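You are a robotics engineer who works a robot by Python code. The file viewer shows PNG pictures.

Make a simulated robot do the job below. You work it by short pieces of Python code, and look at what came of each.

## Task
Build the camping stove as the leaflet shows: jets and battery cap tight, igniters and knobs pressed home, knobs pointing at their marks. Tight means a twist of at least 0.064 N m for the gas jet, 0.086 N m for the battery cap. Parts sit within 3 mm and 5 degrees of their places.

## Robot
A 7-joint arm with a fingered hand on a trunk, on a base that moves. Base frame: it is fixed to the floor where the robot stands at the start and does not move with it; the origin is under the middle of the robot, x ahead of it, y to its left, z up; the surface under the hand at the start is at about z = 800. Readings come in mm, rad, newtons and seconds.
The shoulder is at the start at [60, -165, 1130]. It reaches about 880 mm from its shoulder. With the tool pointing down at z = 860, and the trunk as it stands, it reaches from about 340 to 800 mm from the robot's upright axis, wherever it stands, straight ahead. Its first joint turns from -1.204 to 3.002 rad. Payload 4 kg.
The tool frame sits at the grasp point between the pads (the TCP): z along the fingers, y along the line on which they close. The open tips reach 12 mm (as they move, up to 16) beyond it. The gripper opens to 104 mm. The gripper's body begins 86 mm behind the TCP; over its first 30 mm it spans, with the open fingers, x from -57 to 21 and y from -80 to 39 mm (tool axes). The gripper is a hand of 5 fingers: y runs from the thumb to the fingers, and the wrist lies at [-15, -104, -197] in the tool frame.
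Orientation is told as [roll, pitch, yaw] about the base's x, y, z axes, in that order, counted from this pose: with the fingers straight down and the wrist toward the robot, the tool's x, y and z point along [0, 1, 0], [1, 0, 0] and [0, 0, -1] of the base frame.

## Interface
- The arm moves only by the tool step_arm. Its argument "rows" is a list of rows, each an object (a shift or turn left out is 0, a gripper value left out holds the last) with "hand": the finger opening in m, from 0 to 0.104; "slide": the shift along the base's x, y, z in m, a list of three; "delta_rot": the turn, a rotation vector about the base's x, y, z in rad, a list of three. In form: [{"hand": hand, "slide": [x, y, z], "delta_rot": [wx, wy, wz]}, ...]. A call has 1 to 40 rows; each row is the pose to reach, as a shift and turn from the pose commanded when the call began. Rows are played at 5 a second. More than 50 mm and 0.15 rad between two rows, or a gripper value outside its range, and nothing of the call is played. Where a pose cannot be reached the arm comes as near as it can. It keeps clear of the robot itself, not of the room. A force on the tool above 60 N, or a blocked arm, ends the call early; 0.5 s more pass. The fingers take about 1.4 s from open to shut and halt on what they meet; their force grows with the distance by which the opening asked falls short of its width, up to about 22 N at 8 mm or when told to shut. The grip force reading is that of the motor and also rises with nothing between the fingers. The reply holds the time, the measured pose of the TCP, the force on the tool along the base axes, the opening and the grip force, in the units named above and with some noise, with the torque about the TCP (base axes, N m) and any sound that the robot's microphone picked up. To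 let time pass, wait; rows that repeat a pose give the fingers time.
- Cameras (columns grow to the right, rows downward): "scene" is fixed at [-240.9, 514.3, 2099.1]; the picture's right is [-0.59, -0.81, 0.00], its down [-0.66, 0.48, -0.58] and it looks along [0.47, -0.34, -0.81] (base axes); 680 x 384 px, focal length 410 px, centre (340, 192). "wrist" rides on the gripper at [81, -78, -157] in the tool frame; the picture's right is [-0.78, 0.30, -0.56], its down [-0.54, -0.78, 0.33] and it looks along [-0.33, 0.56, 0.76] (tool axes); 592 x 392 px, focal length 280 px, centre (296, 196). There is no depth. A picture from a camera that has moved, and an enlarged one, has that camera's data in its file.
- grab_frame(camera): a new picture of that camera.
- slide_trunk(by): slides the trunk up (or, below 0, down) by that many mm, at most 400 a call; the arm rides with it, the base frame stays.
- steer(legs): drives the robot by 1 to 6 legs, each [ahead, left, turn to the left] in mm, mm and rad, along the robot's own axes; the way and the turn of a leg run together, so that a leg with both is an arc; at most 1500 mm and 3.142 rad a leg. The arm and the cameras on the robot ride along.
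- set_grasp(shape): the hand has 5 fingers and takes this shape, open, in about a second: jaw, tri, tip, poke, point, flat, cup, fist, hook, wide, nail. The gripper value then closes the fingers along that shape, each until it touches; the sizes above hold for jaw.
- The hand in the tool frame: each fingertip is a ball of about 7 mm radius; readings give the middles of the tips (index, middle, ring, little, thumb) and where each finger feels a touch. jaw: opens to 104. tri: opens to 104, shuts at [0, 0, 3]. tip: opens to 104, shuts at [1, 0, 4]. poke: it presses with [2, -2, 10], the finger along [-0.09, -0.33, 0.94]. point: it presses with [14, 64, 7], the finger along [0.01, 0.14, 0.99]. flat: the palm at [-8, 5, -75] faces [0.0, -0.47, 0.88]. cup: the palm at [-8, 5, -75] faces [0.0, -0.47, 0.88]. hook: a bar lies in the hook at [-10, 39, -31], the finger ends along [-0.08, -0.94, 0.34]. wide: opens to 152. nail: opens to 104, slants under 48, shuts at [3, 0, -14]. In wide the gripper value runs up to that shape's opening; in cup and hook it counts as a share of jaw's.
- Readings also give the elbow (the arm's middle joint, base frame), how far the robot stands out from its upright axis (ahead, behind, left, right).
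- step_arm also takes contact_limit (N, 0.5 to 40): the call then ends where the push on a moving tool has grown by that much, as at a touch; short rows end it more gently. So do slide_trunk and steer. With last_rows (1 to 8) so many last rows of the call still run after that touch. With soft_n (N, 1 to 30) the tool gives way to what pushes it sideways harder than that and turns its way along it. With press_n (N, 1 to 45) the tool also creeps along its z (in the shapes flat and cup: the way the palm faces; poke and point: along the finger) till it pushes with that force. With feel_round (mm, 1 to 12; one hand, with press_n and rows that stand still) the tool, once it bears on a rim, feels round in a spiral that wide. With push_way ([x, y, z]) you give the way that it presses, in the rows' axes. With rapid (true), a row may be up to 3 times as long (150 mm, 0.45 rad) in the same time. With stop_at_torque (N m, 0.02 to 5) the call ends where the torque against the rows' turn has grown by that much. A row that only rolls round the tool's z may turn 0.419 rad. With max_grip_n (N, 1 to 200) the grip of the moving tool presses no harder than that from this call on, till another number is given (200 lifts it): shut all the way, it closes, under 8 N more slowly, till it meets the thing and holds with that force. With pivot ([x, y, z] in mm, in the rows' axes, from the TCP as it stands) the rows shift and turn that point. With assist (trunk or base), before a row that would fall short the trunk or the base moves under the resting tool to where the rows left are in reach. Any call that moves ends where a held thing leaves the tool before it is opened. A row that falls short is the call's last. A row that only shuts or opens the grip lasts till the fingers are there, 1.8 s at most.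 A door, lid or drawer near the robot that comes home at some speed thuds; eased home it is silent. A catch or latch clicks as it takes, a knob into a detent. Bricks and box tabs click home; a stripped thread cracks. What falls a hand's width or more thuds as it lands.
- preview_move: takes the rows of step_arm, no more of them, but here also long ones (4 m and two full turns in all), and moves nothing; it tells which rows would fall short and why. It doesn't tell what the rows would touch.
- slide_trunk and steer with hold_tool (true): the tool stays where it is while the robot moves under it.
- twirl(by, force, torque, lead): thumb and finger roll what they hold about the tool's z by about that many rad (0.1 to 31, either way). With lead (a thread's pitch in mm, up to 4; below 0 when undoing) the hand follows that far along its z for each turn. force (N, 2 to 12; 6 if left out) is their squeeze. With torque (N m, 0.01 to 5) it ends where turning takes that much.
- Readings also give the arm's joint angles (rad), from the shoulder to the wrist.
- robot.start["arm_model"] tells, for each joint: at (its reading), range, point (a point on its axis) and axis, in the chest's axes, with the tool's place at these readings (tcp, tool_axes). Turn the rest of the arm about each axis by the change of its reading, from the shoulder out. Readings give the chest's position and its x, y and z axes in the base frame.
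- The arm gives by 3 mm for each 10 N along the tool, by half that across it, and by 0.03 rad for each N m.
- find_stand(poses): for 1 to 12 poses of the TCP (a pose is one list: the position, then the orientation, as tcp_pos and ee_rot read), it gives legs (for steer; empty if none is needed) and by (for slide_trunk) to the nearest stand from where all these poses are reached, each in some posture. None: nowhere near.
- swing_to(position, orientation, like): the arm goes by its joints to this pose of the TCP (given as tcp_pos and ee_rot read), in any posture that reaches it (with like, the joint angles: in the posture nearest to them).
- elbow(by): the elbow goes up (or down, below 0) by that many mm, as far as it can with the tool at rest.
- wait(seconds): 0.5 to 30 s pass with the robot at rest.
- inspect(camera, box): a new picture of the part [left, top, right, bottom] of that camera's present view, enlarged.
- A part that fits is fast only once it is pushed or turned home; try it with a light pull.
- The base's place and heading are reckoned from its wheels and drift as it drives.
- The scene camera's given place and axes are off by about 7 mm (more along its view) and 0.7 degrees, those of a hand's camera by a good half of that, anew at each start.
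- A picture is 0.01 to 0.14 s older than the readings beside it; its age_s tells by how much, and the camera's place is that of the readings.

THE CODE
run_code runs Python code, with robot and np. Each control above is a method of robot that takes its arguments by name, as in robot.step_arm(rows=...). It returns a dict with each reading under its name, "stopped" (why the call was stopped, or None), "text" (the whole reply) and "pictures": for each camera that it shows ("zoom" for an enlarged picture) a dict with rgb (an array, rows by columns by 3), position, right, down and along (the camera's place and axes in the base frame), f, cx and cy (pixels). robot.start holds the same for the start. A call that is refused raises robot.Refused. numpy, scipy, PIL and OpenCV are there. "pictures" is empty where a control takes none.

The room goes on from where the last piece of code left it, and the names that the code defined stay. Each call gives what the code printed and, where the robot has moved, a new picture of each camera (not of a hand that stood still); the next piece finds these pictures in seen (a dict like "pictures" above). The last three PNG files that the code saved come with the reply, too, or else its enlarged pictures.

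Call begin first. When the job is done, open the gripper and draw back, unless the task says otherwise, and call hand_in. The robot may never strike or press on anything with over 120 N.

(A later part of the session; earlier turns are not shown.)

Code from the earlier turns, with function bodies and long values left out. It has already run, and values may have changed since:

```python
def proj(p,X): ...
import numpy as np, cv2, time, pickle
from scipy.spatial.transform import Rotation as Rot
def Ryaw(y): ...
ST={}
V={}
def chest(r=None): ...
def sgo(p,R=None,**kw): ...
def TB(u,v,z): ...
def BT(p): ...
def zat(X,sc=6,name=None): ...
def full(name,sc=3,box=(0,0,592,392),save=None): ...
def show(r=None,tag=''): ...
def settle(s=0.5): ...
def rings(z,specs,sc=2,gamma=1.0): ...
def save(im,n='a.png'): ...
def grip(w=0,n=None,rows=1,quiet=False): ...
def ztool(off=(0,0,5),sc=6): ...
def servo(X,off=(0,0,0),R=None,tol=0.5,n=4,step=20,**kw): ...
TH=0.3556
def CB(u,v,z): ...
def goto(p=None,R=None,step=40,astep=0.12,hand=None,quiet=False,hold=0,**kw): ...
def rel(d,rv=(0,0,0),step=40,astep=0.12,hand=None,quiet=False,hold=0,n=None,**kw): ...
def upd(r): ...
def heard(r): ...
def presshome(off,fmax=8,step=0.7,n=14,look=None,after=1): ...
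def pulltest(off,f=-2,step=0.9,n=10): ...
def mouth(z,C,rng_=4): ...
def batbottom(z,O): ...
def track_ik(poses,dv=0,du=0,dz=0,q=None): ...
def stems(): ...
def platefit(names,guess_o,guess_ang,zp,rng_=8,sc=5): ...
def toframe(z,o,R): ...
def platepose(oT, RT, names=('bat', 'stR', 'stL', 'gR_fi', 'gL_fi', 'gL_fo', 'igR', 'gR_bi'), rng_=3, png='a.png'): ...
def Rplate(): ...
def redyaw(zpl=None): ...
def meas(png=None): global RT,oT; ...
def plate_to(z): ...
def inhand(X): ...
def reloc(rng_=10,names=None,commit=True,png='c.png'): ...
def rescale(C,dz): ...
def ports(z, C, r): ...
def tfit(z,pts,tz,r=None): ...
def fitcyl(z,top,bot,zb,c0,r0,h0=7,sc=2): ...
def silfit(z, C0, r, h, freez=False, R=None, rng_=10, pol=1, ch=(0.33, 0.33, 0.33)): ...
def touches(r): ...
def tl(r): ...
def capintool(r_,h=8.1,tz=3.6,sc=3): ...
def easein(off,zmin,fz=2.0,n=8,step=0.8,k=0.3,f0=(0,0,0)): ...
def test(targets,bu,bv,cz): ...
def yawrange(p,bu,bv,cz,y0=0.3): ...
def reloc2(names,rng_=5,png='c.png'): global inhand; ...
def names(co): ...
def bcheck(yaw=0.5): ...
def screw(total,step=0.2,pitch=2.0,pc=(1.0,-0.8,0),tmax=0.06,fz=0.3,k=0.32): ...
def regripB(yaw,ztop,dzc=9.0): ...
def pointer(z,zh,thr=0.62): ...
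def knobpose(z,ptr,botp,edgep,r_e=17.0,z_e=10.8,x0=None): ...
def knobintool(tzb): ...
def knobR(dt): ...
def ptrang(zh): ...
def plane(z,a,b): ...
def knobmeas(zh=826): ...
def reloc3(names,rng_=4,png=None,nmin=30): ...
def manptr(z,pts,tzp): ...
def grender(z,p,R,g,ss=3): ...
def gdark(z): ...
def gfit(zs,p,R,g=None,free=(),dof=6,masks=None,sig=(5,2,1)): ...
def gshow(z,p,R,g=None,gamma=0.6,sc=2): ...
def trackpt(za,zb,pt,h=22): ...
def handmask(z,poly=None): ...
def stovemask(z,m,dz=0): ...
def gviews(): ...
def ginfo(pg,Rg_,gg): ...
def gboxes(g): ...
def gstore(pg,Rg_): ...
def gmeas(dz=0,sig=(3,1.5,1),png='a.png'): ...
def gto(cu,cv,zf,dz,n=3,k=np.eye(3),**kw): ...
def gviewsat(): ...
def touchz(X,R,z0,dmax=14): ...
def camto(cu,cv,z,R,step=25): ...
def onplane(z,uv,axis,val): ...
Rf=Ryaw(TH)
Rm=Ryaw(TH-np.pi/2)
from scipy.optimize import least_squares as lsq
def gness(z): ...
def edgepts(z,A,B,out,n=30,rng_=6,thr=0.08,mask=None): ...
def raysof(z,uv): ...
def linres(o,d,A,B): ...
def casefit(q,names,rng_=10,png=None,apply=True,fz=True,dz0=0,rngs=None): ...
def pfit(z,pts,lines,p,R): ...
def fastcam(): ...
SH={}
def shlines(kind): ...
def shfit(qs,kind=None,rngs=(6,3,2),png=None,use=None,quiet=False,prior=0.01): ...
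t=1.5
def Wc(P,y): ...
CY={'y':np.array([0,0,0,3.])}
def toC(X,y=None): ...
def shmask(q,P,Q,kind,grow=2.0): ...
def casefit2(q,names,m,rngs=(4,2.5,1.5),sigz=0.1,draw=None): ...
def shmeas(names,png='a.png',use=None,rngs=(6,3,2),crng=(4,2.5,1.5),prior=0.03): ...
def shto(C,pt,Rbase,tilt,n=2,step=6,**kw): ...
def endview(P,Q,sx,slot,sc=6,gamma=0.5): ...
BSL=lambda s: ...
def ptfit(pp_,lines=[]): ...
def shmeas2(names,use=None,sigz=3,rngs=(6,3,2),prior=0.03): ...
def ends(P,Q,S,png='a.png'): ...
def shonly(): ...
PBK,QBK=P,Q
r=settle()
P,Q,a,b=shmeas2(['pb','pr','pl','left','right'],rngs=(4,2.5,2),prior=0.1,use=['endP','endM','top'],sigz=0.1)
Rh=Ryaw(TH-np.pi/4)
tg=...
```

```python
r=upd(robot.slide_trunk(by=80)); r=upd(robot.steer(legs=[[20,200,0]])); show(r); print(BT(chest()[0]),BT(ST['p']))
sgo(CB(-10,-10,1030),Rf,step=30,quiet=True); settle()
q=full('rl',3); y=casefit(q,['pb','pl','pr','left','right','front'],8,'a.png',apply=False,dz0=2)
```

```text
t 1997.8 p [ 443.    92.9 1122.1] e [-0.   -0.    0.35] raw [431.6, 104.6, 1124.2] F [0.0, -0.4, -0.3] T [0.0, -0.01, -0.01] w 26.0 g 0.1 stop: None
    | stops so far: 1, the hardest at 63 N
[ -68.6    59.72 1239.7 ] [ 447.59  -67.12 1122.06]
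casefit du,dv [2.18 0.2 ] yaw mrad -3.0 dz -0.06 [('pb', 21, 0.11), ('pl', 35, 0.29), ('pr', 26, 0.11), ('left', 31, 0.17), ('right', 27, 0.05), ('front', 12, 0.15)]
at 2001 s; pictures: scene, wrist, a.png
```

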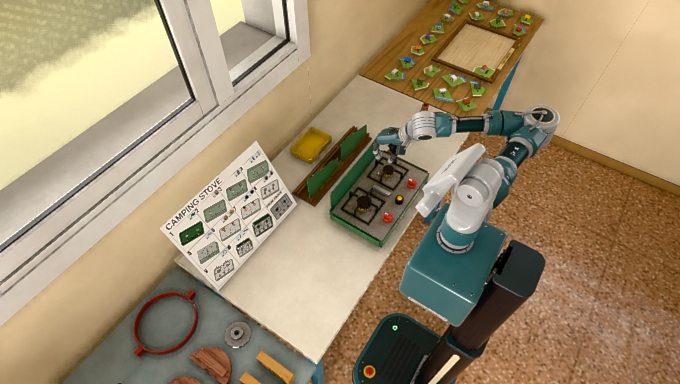

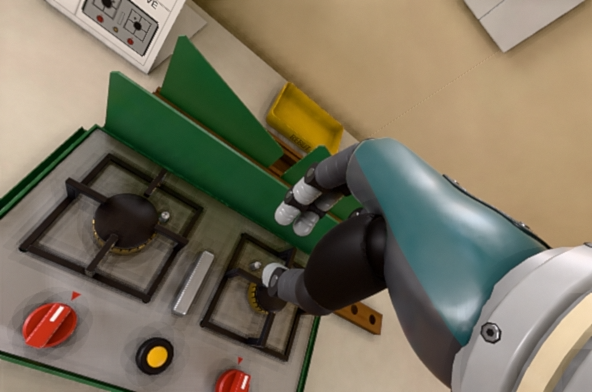

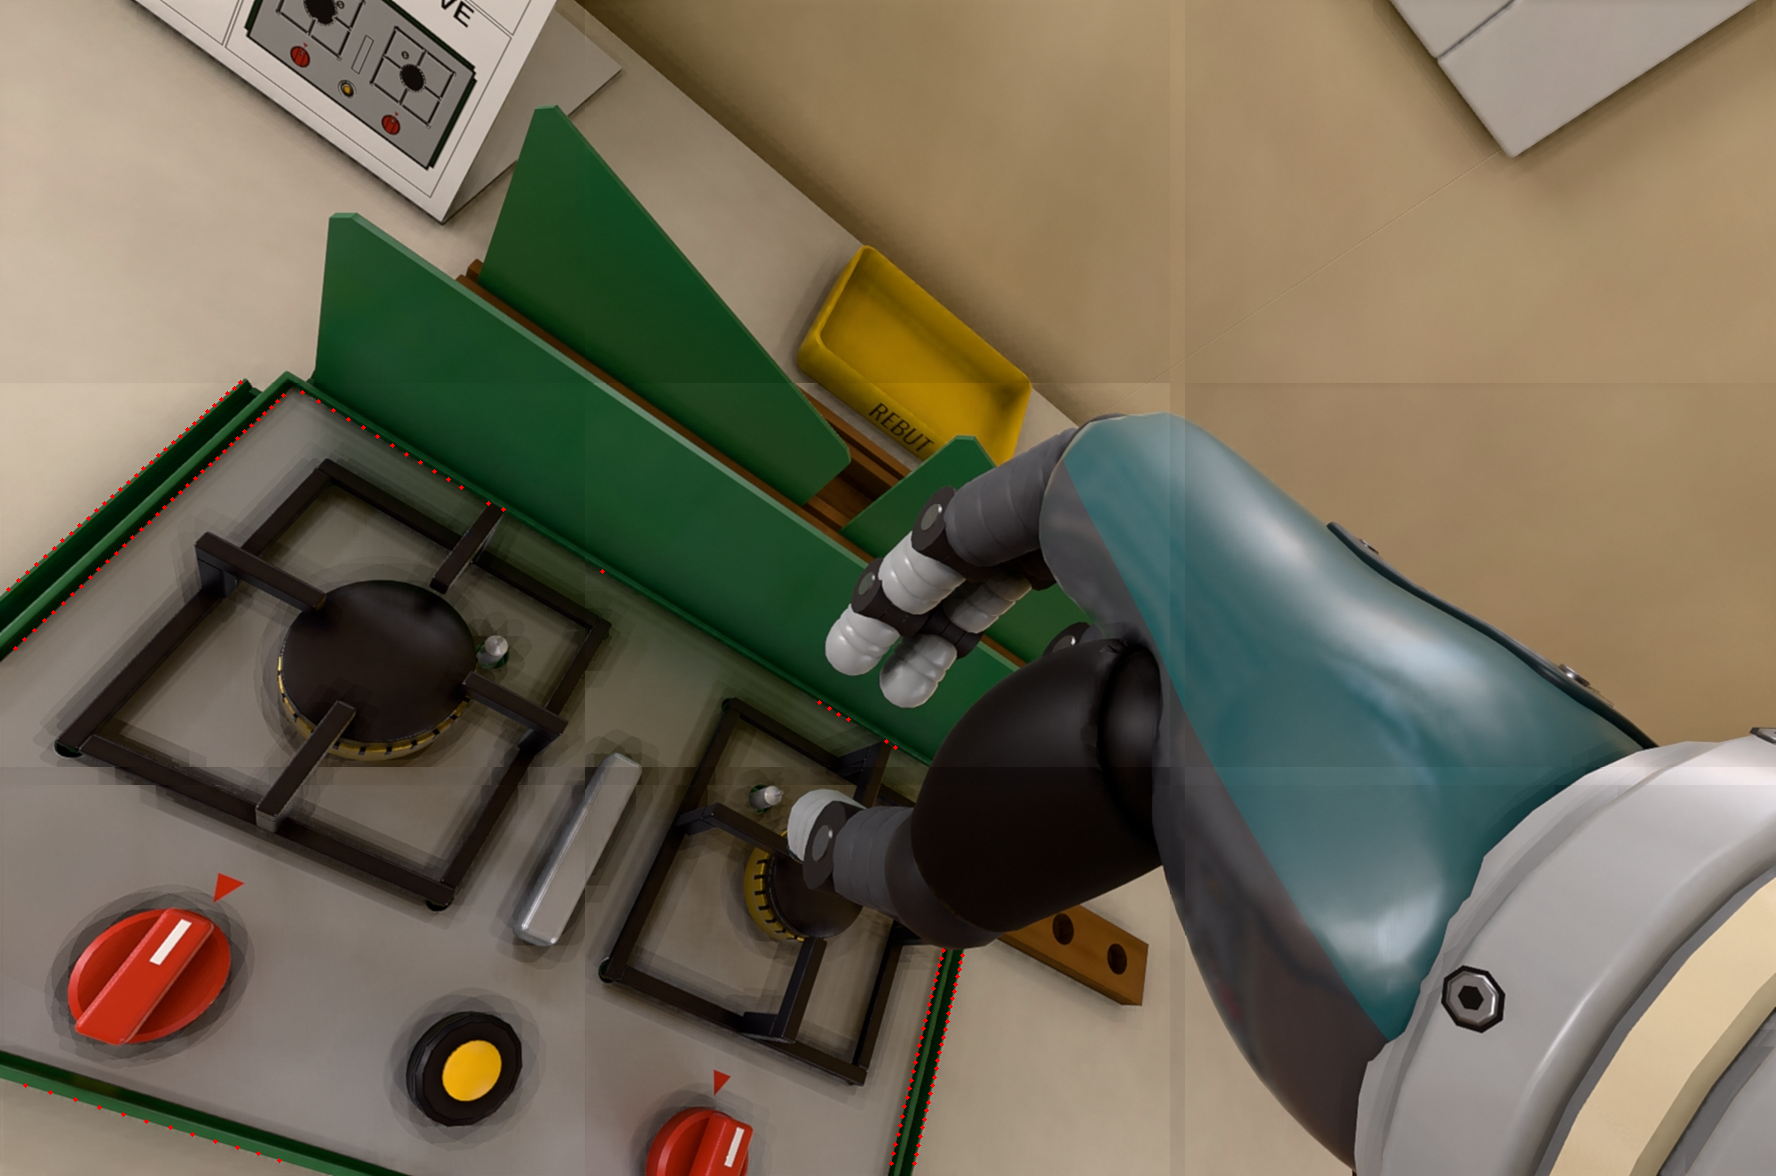

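```python
y=casefit(q,['pb','pl','pr','left','right','front'],4,None,apply=True,dz0=0)
sgo(CB(-30,-185,1040),Rm,step=25,astep=0.1,quiet=True)
sgo(CB(-14,-182,975),Rm,step=20,quiet=True); r=settle(); print(r['joint angles'],BT(np.array(r['elbow'])))
q=full('rs1',3); CY['y']=casefit(q,['pb','pr','right','front'],6,'a.png',apply=False,dz0=1)
```

```text
casefit du,dv [2.18 0.2 ] yaw mrad -3.0 dz -0.06 [('pb', 21, 0.1), ('pl', 35, 0.29), ('pr', 26, 0.11), ('left', 31, 0.17), ('right', 27, 0.05), ('front', 12, 0.15)]
drift [  6.26 -12.5  -10.49] res [-0. -0. -0. -0.  0. -0. -0.  0.]
[1.155, 1.581, -1.344, 1.991, 0.908, -1.674, 2.019] [  14.07 -444.08 1233.4 ]
casefit du,dv [-1.56  0.03] yaw mrad 2.6 dz 1.44 [('pb', 21, 0.07), ('pr', 58, 0.08), ('right', 39, 0.14), ('front', 12, 0.02)]
at 2007 s; pictures: scene, wrist, a.png
```

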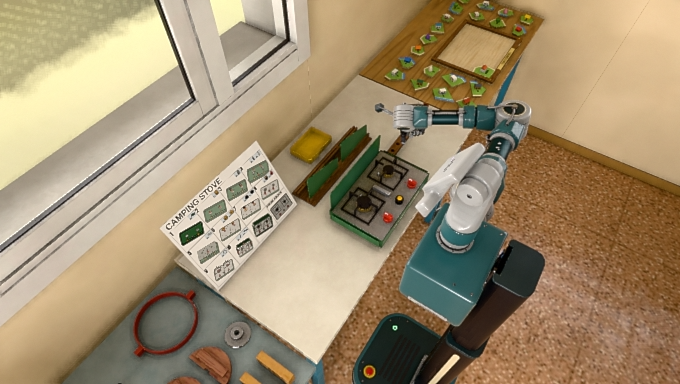

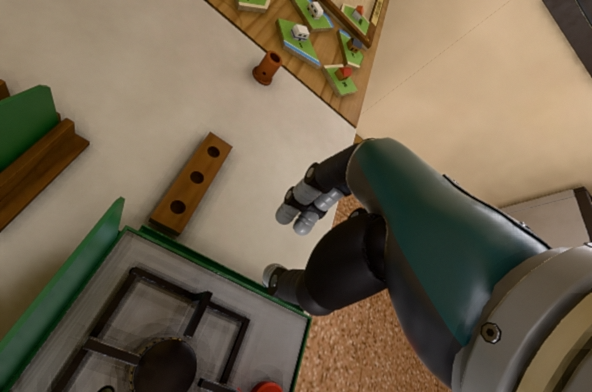

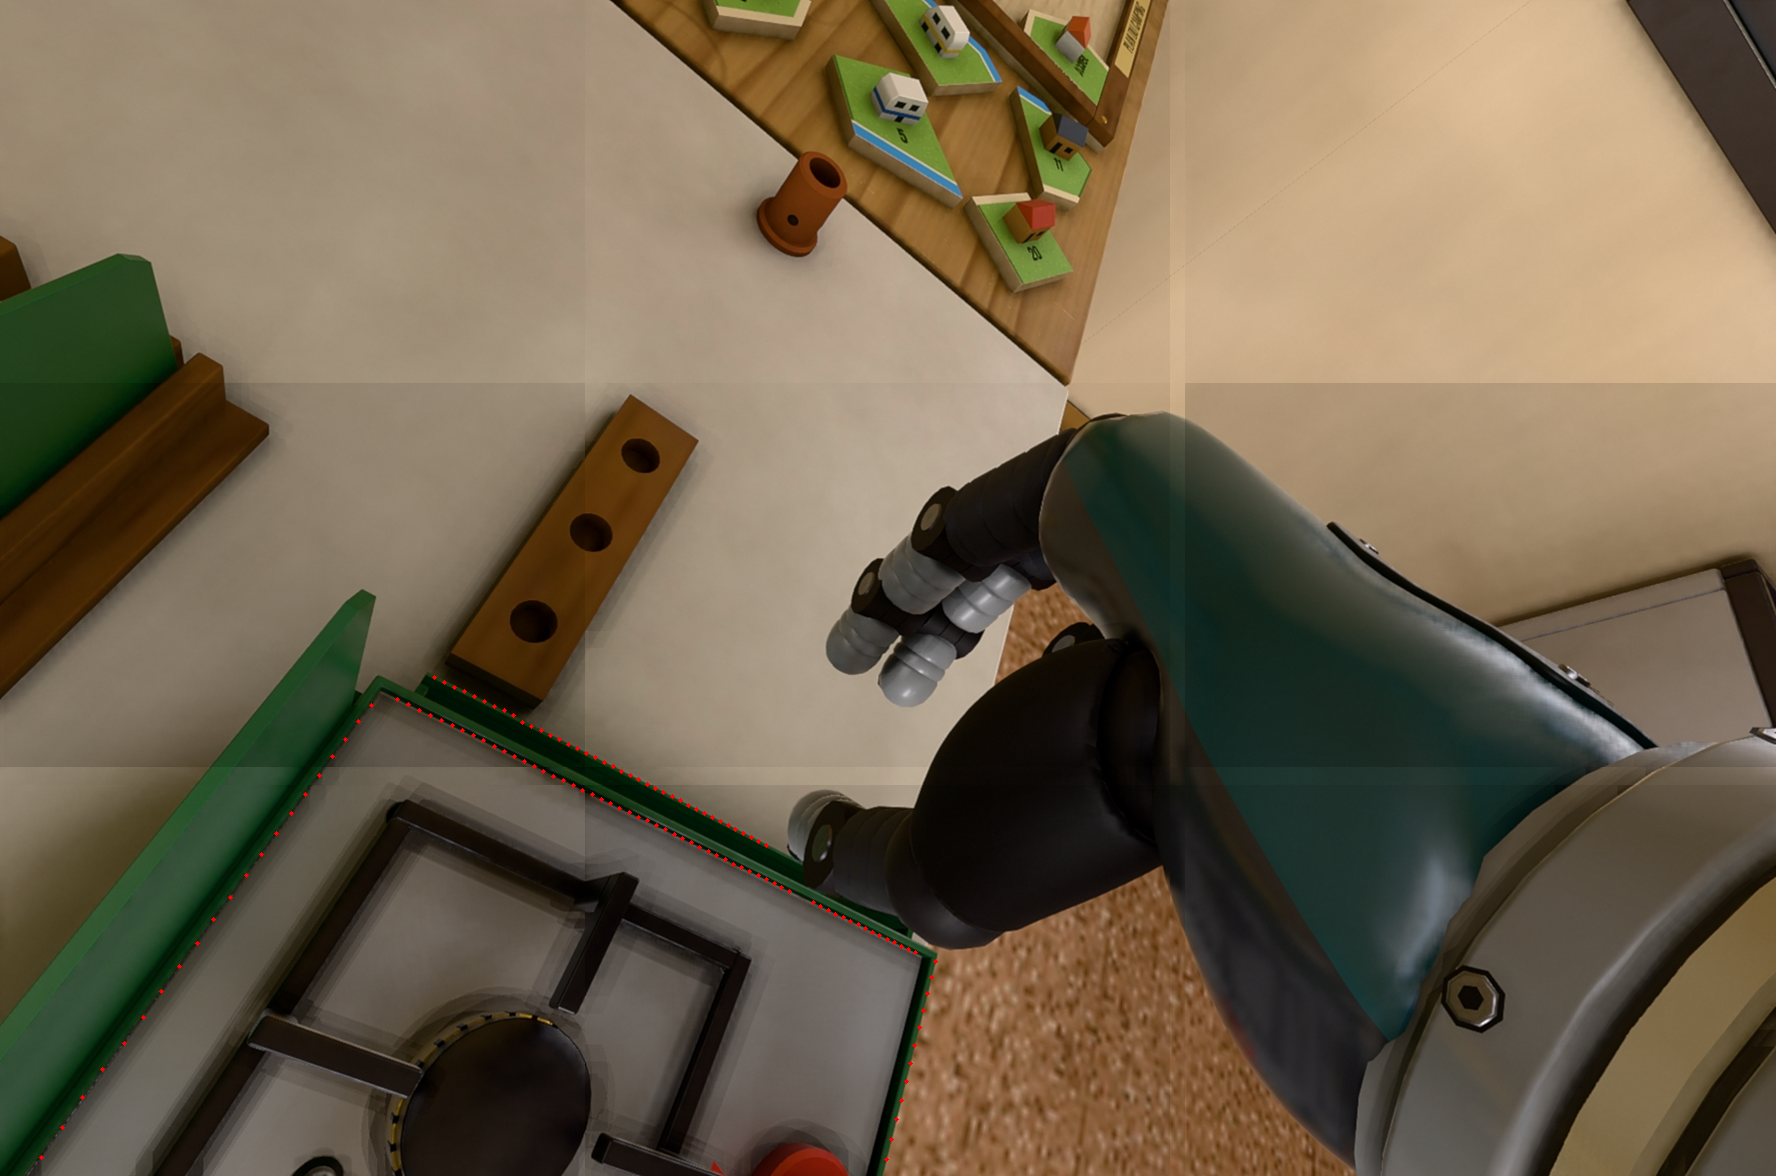

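```python
def SSL(sv):
    def f(s):
        e=-24+s*96.5; l=-24+s*99.4
        return [(l,sv*187.6,848.6),(-24+s*110,sv*180,850),(e,sv*184.4,846.5),(e-s*10,sv*180,850)]
    return f
def slotview(sv,png='a.png'):
    ims=[]
    for s in (1,-1):
        z=zat(Wc(SSL(sv)(s)[2],CY['y']),6); im=rings(z,[],1,0.45).copy(); V['sv%+d'%s]=z
        for C in SSL(sv)(s):
            u,v=proj(z,Wc(C,CY['y'])); cv2.circle(im,(int(round(u)),int(round(v))),1,(255,255,0),-1)
        ims.append(cv2.resize(im,None,fx=1.6,fy=1.6))
    save(np.vstack(ims),png)
sgo(CB(-80,-235,975),Rm,step=20,quiet=True); r=settle()
q=full('rs2',3); CY['y']=casefit(q,['pb','pr','right','front'],6,None,apply=False,dz0=1); slotview(-1)
```

```text
casefit du,dv [ 1.09 -0.16] yaw mrad 1.9 dz -4.76 [('pr', 57, 0.2), ('right', 59, 0.04), ('front', 6, 0.01)]
at 2009 s; pictures: scene, wrist, a.png
```

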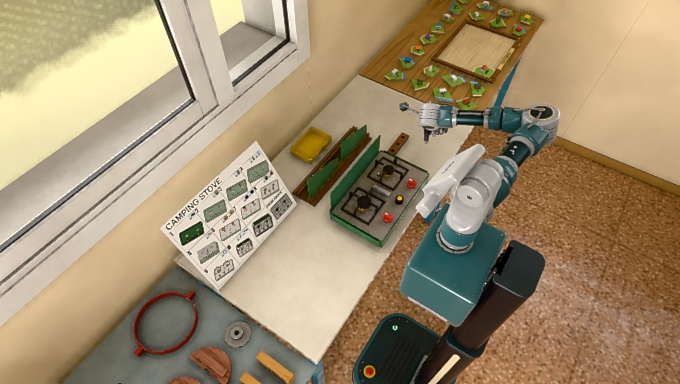

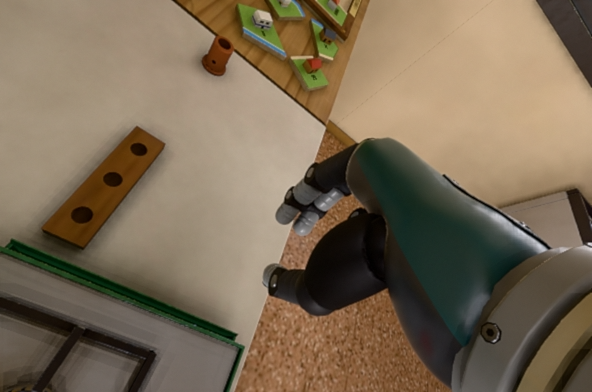

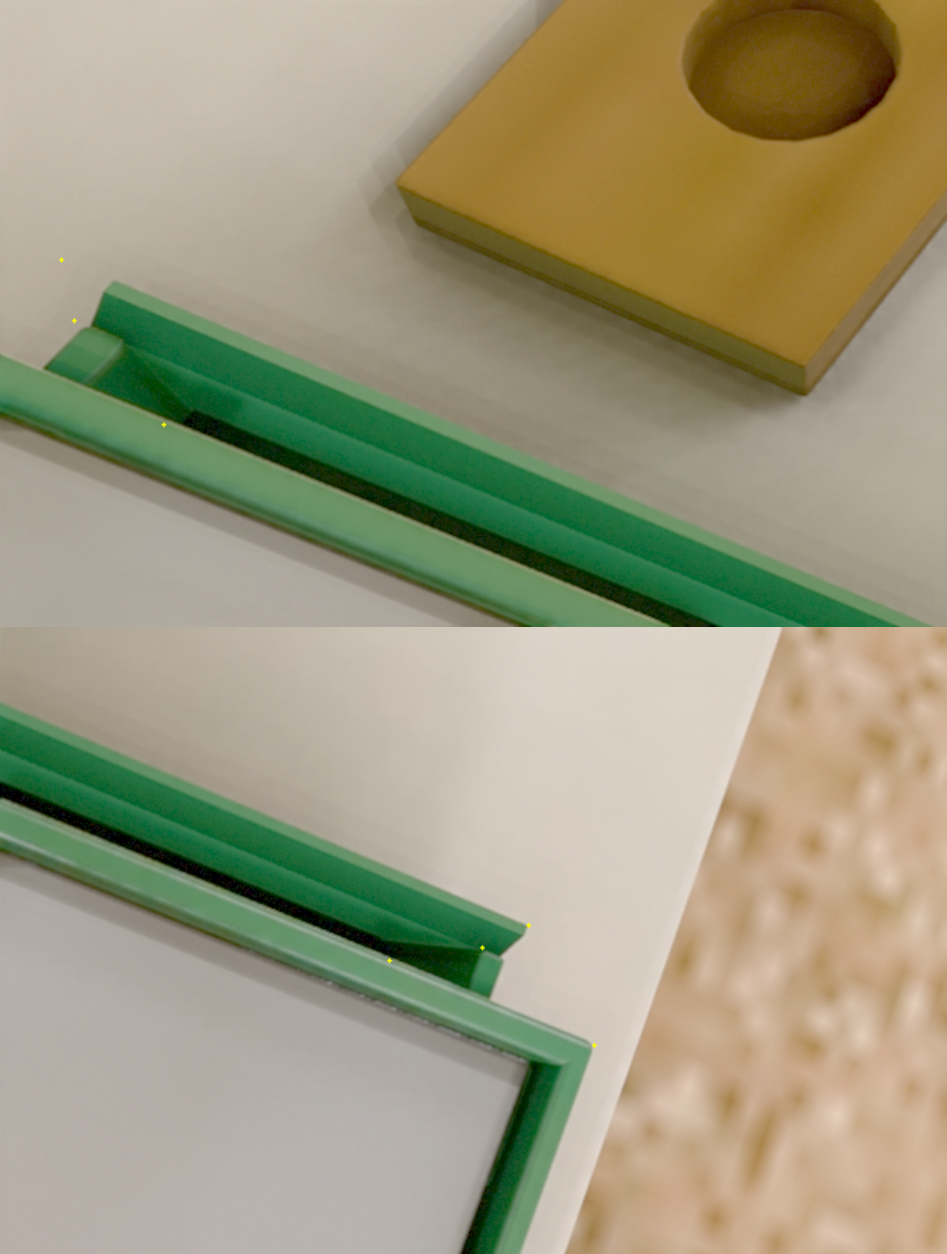

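```python
sgo(CB(-30,-185,1040),Rm,step=25,quiet=True)
sgo(TB(420,-430,1040),Rf,step=25,astep=0.1,quiet=True)
sgo(TB(536,-409,1000),Rf,step=25,quiet=True)
grip(30,9,quiet=True)
servo(TB(536,-409,950),(0,0,0),Rf,n=2,step=10,contact_limit=2); settle()
q=full('s2a',3,save='a.png')
```

```text
servo 1 err [ 0.07 -0.44 -0.53] rot [-2.3   0.03 -0.09] mrad
at 2020 s; pictures: scene, wrist, a.png
```

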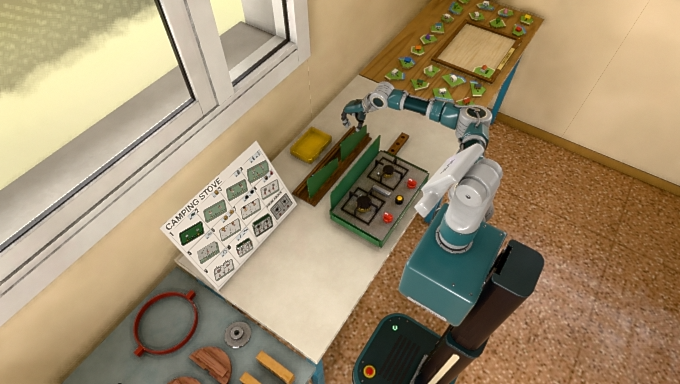

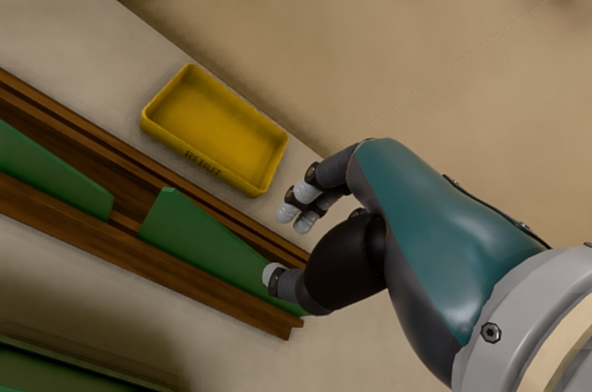

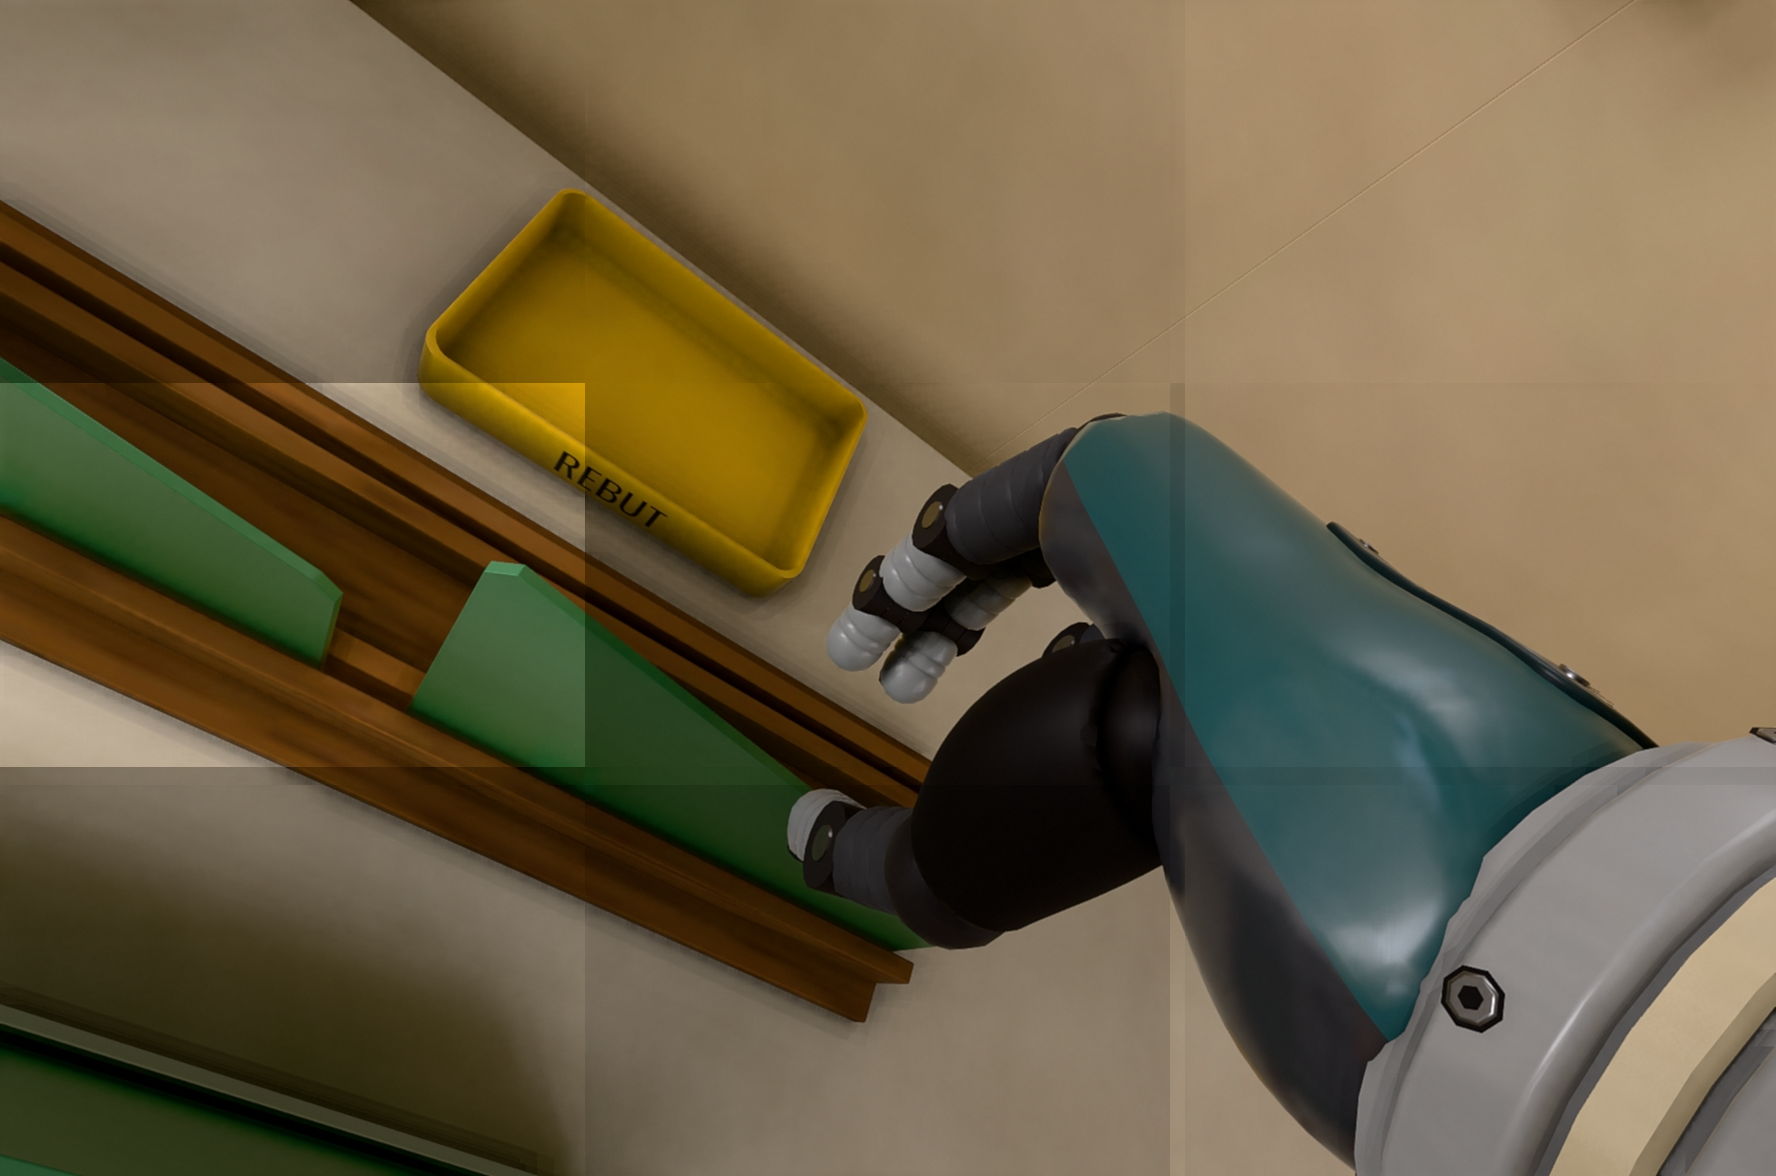

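```python
def pfit4(z,pts,lines,p,R,free=True):
    def un(y): return p+y[:3],R@Rot.from_rotvec([y[3]/100,0,0]).as_matrix()
    def res(y):
        P,Q=un(y); o=[]
        for m,uv in pts:
            c,d=raysof(z,np.array([uv],float)); X=P+Q@np.array(m,float); o+=list(np.cross(X-c,d[0]))
        for (a,b),uvs in lines:
            b=np.array(b,float)
            if b[0]==-89: b[2]+=y[4]
            c,d=raysof(z,np.array(uvs,float)); o+=list(linres(c,d,P+Q@np.array(a,float),P+Q@b))
        return np.r_[o,y*[.003,.003,.05,.003,.05]]
    s=lsq(res,np.zeros(5)); print('low top corr',s.x[4]); return (*un(s.x),np.round(s.fun[:-5],2))
z=V['s2a']
pts=[((95,-t,-124),(484,574)),((89,-t,-130),(519,576)),((89,t,-130),(526,565)),((95,t,-124),(490,562))]
lines=[(((95,-t,0),(95,-t,-124)),[(411,708)]),(((-95,-t,0),(-95,-t,-70)),[(891,951),(930,946)]),(((89,t,-130),(-89,t,-75)),[(660,671),(813,788)])]
P,Q,e=pfit4(z,pts,lines,TB(532,-418,805),Rf); print(BT(P),np.degrees(Rot.from_matrix(Rf.T@Q).as_rotvec()),e)
G=P+Q@np.array([9,0,-88]); print('grip pt',BT(G),'tool',ST['R'].T@(G-ST['p']))
```

```text
low top corr -1.701180299592762
[ 529.4  -417.61  805.05] [ 2.58  0.   -0.  ] [-0.14  0.27 -0.    0.05 -0.27 -0.03  0.14 -0.24  0.02  0.26  0.34  0.17 -0.38 -0.16  0.18 -0.15  0.08]
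grip pt [ 533.36 -408.61  892.96] tool [-0.17 -2.77 57.57]
at 2020 s; pictures: none, as the robot has not moved
```

```python
servo(TB(532.5,-408.6,930),(0,0,0),Rf,n=1,step=6,contact_limit=2)
servo(TB(531.5,-408.6,896.5),(0,0,0),Rf,n=2,step=5,contact_limit=2)
r=grip(12,6,quiet=True); r=settle(); tl(r)
r=grip(0,6,quiet=True); r=settle(); tl(r)
r=grip(0,8,quiet=True); r=settle(); tl(r); print(r['torque'])
for i in range(3):
    rel((0,0,2.5),quiet=True); r=settle(); tl(r); print('    ',r['torque'])
save(rings(ztool((0,0,0),3),[],2,0.7),'a.png')
```

```text
servo 0 err [ 0.32 -0.38  0.03] rot [-1.69 -0.94 -1.9 ] mrad
servo 1 err [ 0.67 -0.14 -0.35] rot [-3.36 -1.63  0.88] mrad
2027.3 896.8 [-0.1, 0.19, -0.03] 11.0 0.1 [] [[7.6, 12.7, 4.1], [-9.3, 13.2, 3.6], [0.2, -13.9, 3.6]]
2029.1 896.9 [0.24, -0.47, 0.48] 0.1 6.1 [[8.8, 1.6, 3.9], [-8.7, 0.6, 2.3], [-0.3, -1.8, 2.7]] [[9.4, 6.2, 4.8], [-7.6, 6.6, 3.0], [-0.4, -6.9, 3.9]]
2030.2 896.8 [0.09, -0.08, 0.08] 0.1 8.4 [[9.1, 1.1, 4.4], [-8.2, 0.9, 2.9], [0.3, -1.9, 3.0]] [[9.3, 5.8, 4.2], [-9.8, 6.8, 3.7], [-0.4, -6.9, 3.9]]
[0.0, 0.0, -0.03]
2031.3 898.5 [0.08, 0.05, -0.85] 0.1 8.7 [[8.5, 1.2, 3.7], [-8.6, 0.6, 3.1], [0.3, -2.2, 2.6]] [[9.3, 5.8, 4.2], [-9.8, 6.8, 3.7], [-0.4, -6.9, 3.9]]
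     [0.01, -0.02, -0.01]
2032.4 900.5 [0.04, -0.17, -0.93] 0.1 7.9 [[9.4, 0.5, 3.7], [-9.4, 0.8, 2.5], [1.8, -1.6, 3.0]] [[9.3, 5.8, 4.2], [-9.8, 6.8, 3.7], [-0.4, -6.9, 3.9]]
     [-0.01, 0.0, 0.0]
2033.5 904.1 [0.29, -0.19, -0.89] 0.1 7.7 [[8.5, 0.9, 3.9], [-9.1, 1.2, 3.2], [1.4, -1.8, 2.5]] [[9.3, 5.8, 4.2], [-9.8, 6.8, 3.7], [-0.4, -6.9, 3.9]]
     [0.0, 0.04, -0.06]
at 2033 s; pictures: scene, wrist, a.png
```

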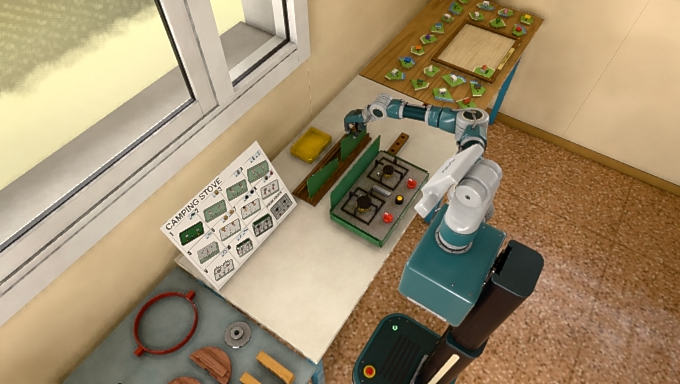

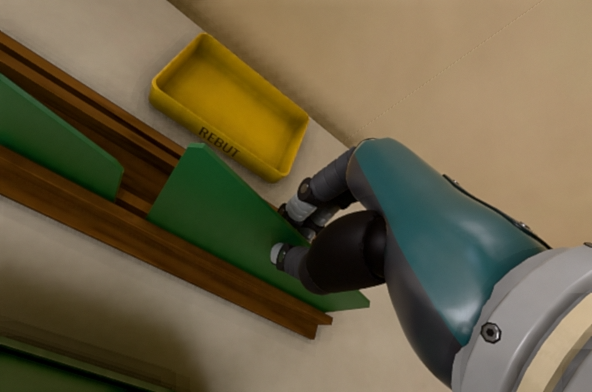

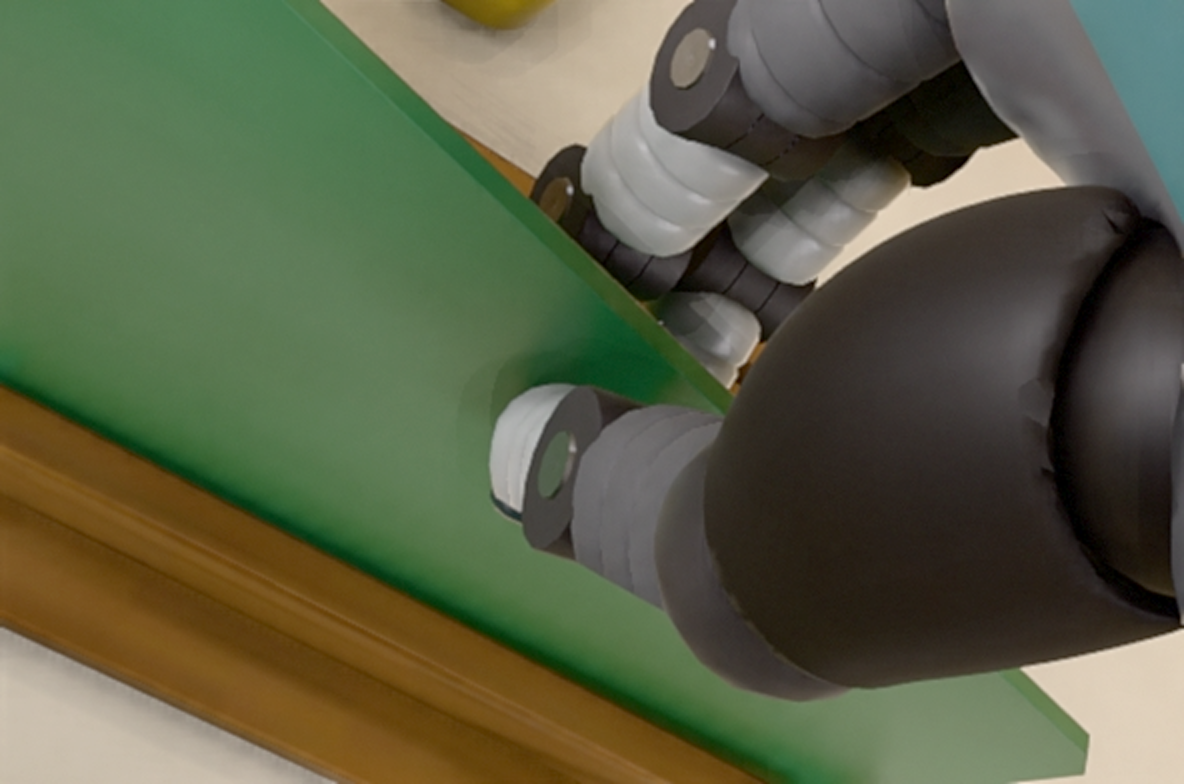

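```python
rel((0,0,30),step=5,quiet=True); 
goto(TB(535,-430,1065),step=15,quiet=True); r=settle(); tl(r)
sgo(TB(500,-520,1065),Rf,step=15,quiet=True); r=settle(); tl(r)
q=full('s2h',3,save='a.png')
```

```text
2038.1 1063.6 [0.16, 0.09, -0.93] 0.1 7.4 [[8.9, 0.5, 3.4], [-8.6, 2.1, 3.0], [-0.1, -2.1, 3.1]] [[8.5, 6.3, 4.2], [-8.2, 7.5, 4.0], [-0.4, -6.9, 3.9]]
2040.9 1064.0 [0.14, -0.2, -0.95] 0.1 7.7 [[8.4, 0.7, 3.7], [-9.6, 2.9, 3.1], [0.3, -2.2, 2.8]] [[8.5, 6.3, 4.2], [-8.2, 7.5, 4.0], [-0.4, -6.9, 3.9]]
at 2041 s; pictures: scene, wrist, a.png
```

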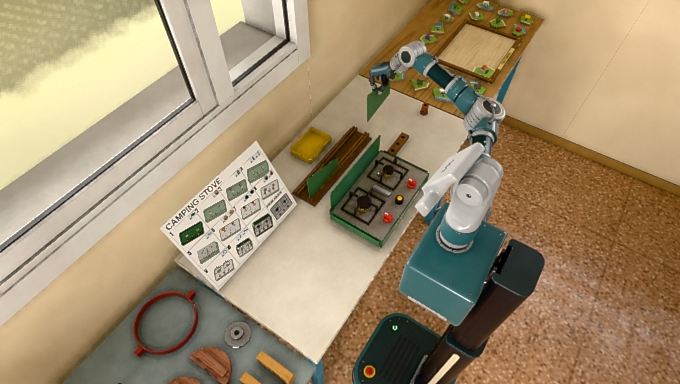

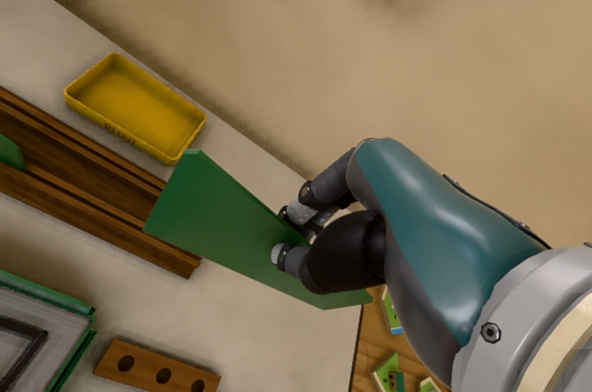

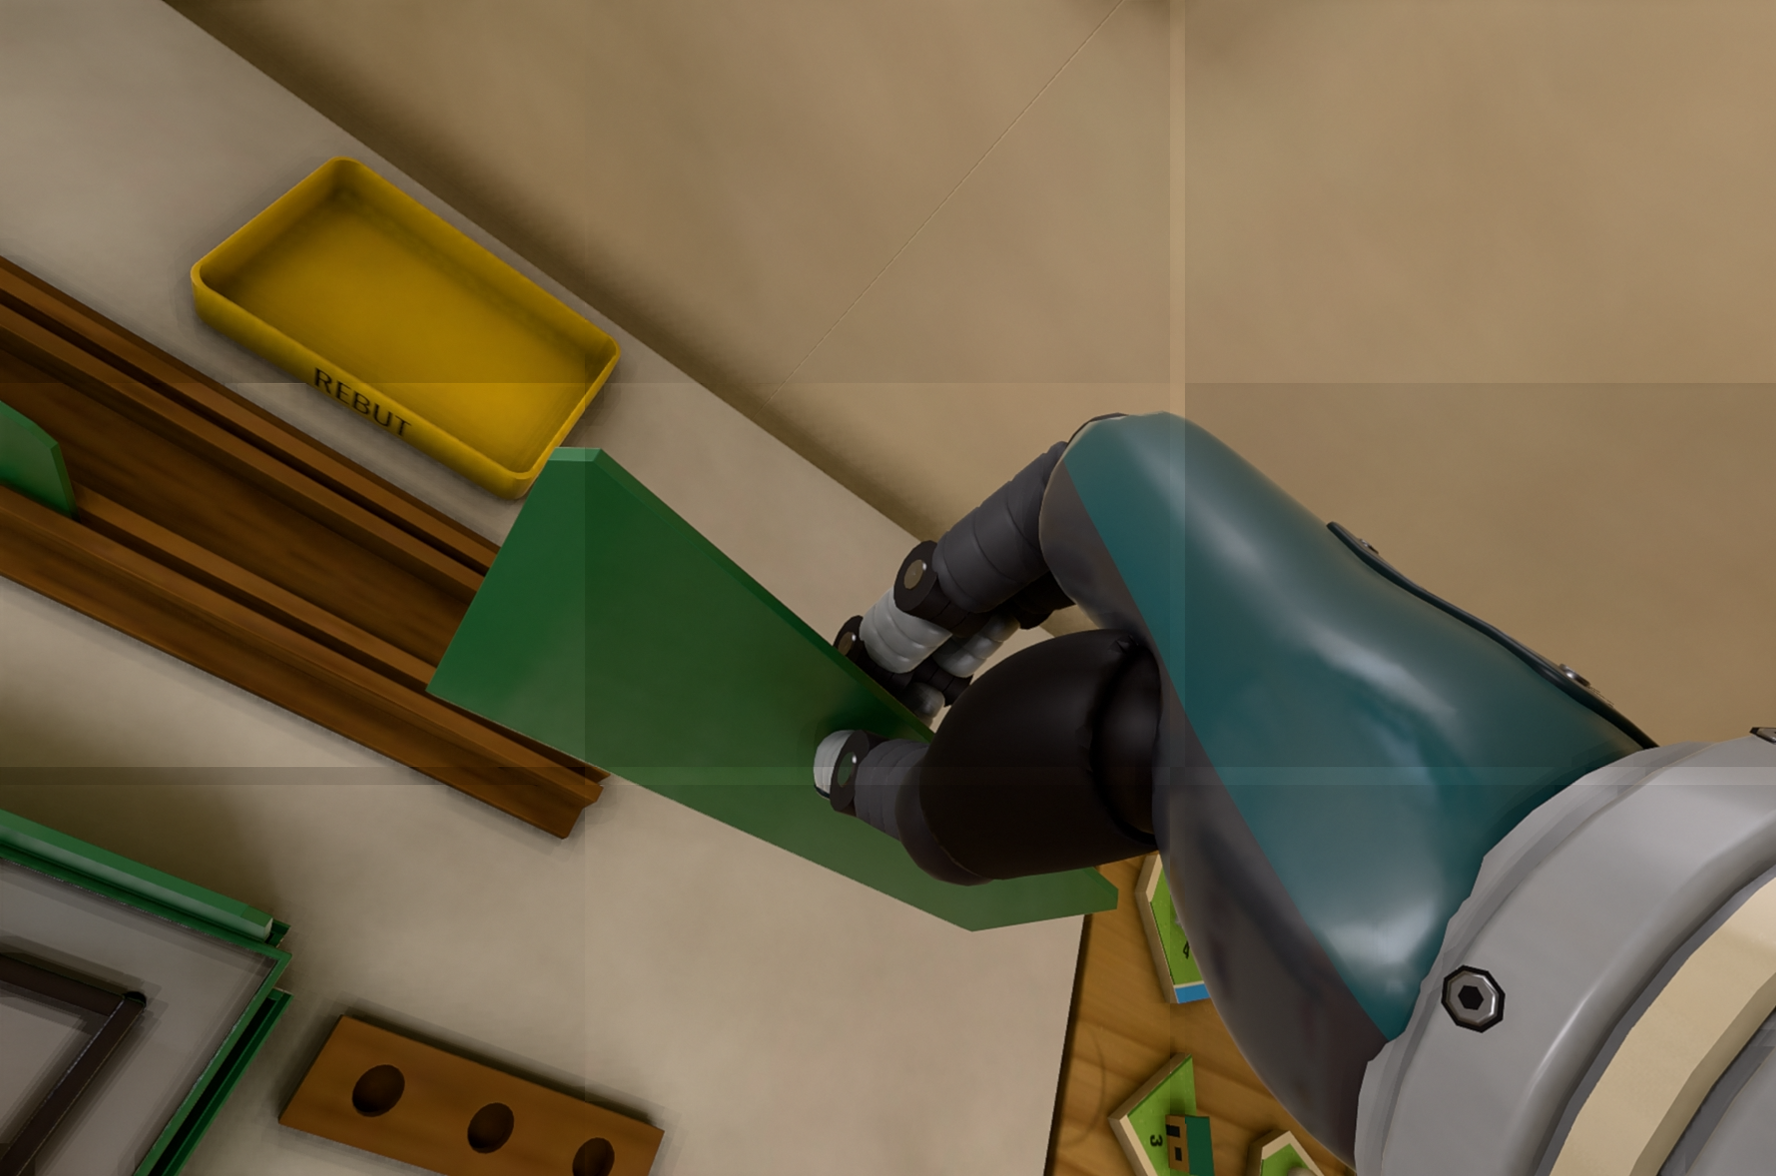

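```python
z=V['s2h']
def spts(H,h,L): return [((L,-t,-H+6),(548,461)),((L-6,-t,-H),(592,461)),((L-6,t,-H),(600,449)),((L,t,-H+6),(556,447)),((L,-t,0),(427,690)),((-L,-t,0),(972,931)),((-L,-t,-h+6),(1116,908)),((-L+6,t,-h),(1117,890))]
def res(y):
    P=ST['p']+ST['R']@y[:3]; Q=ST['R']@Rot.from_rotvec(y[3:6]/100).as_matrix(); o=[]
    for m,uv in spts(y[6],y[7],95):
        c,d=raysof(z,np.array([uv],float)); o+=list(np.cross(P+Q@np.array(m,float)-c,d[0]))
    return np.array(o)
s=lsq(res,[-9,0,91,0,0,0,130,75]); print(s.x.round(2),np.abs(s.fun).max())
Qs=Rot.from_rotvec(s.x[3:6]/100).as_matrix(); print('pinch in shield frame',Qs.T@(np.array([0,-0.5,3])-s.x[:3]))
SH.clear(); SH.update(kind='S',o=s.x[:3],R=Qs); H_,h_=s.x[6:8]
SL0={'bot':((93,-t,0),(-93,-t,0),(0,0,1)),'endP':((95,-t,-2),(95,-t,-H_+8),(1,0,0)),'endM':((-95,-t,-2),(-95,-t,-h_+8),(-1,0,0)),'top':((89,t,-H_),(-89,t,-h_),(0,0,-1))}
SH['L']=dict(SL0); shfit(z,rngs=(3,2),png='a.png')
```

```text
[-11.21  -4.35  87.85   6.08  -1.56  -5.32 127.71  71.88] 0.24950280698054428
pinch in shield frame [  9.8   -0.77 -85.1 ]
shield tool [-10.98  -4.81  87.54] deg [ 3.7  -0.8  -3.24] [('bot', 32, 0.06), ('endP', 50, 0.04), ('endM', 41, 0.02), ('top', 21, 0.01)]
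at 2041 s; pictures: a.png
```

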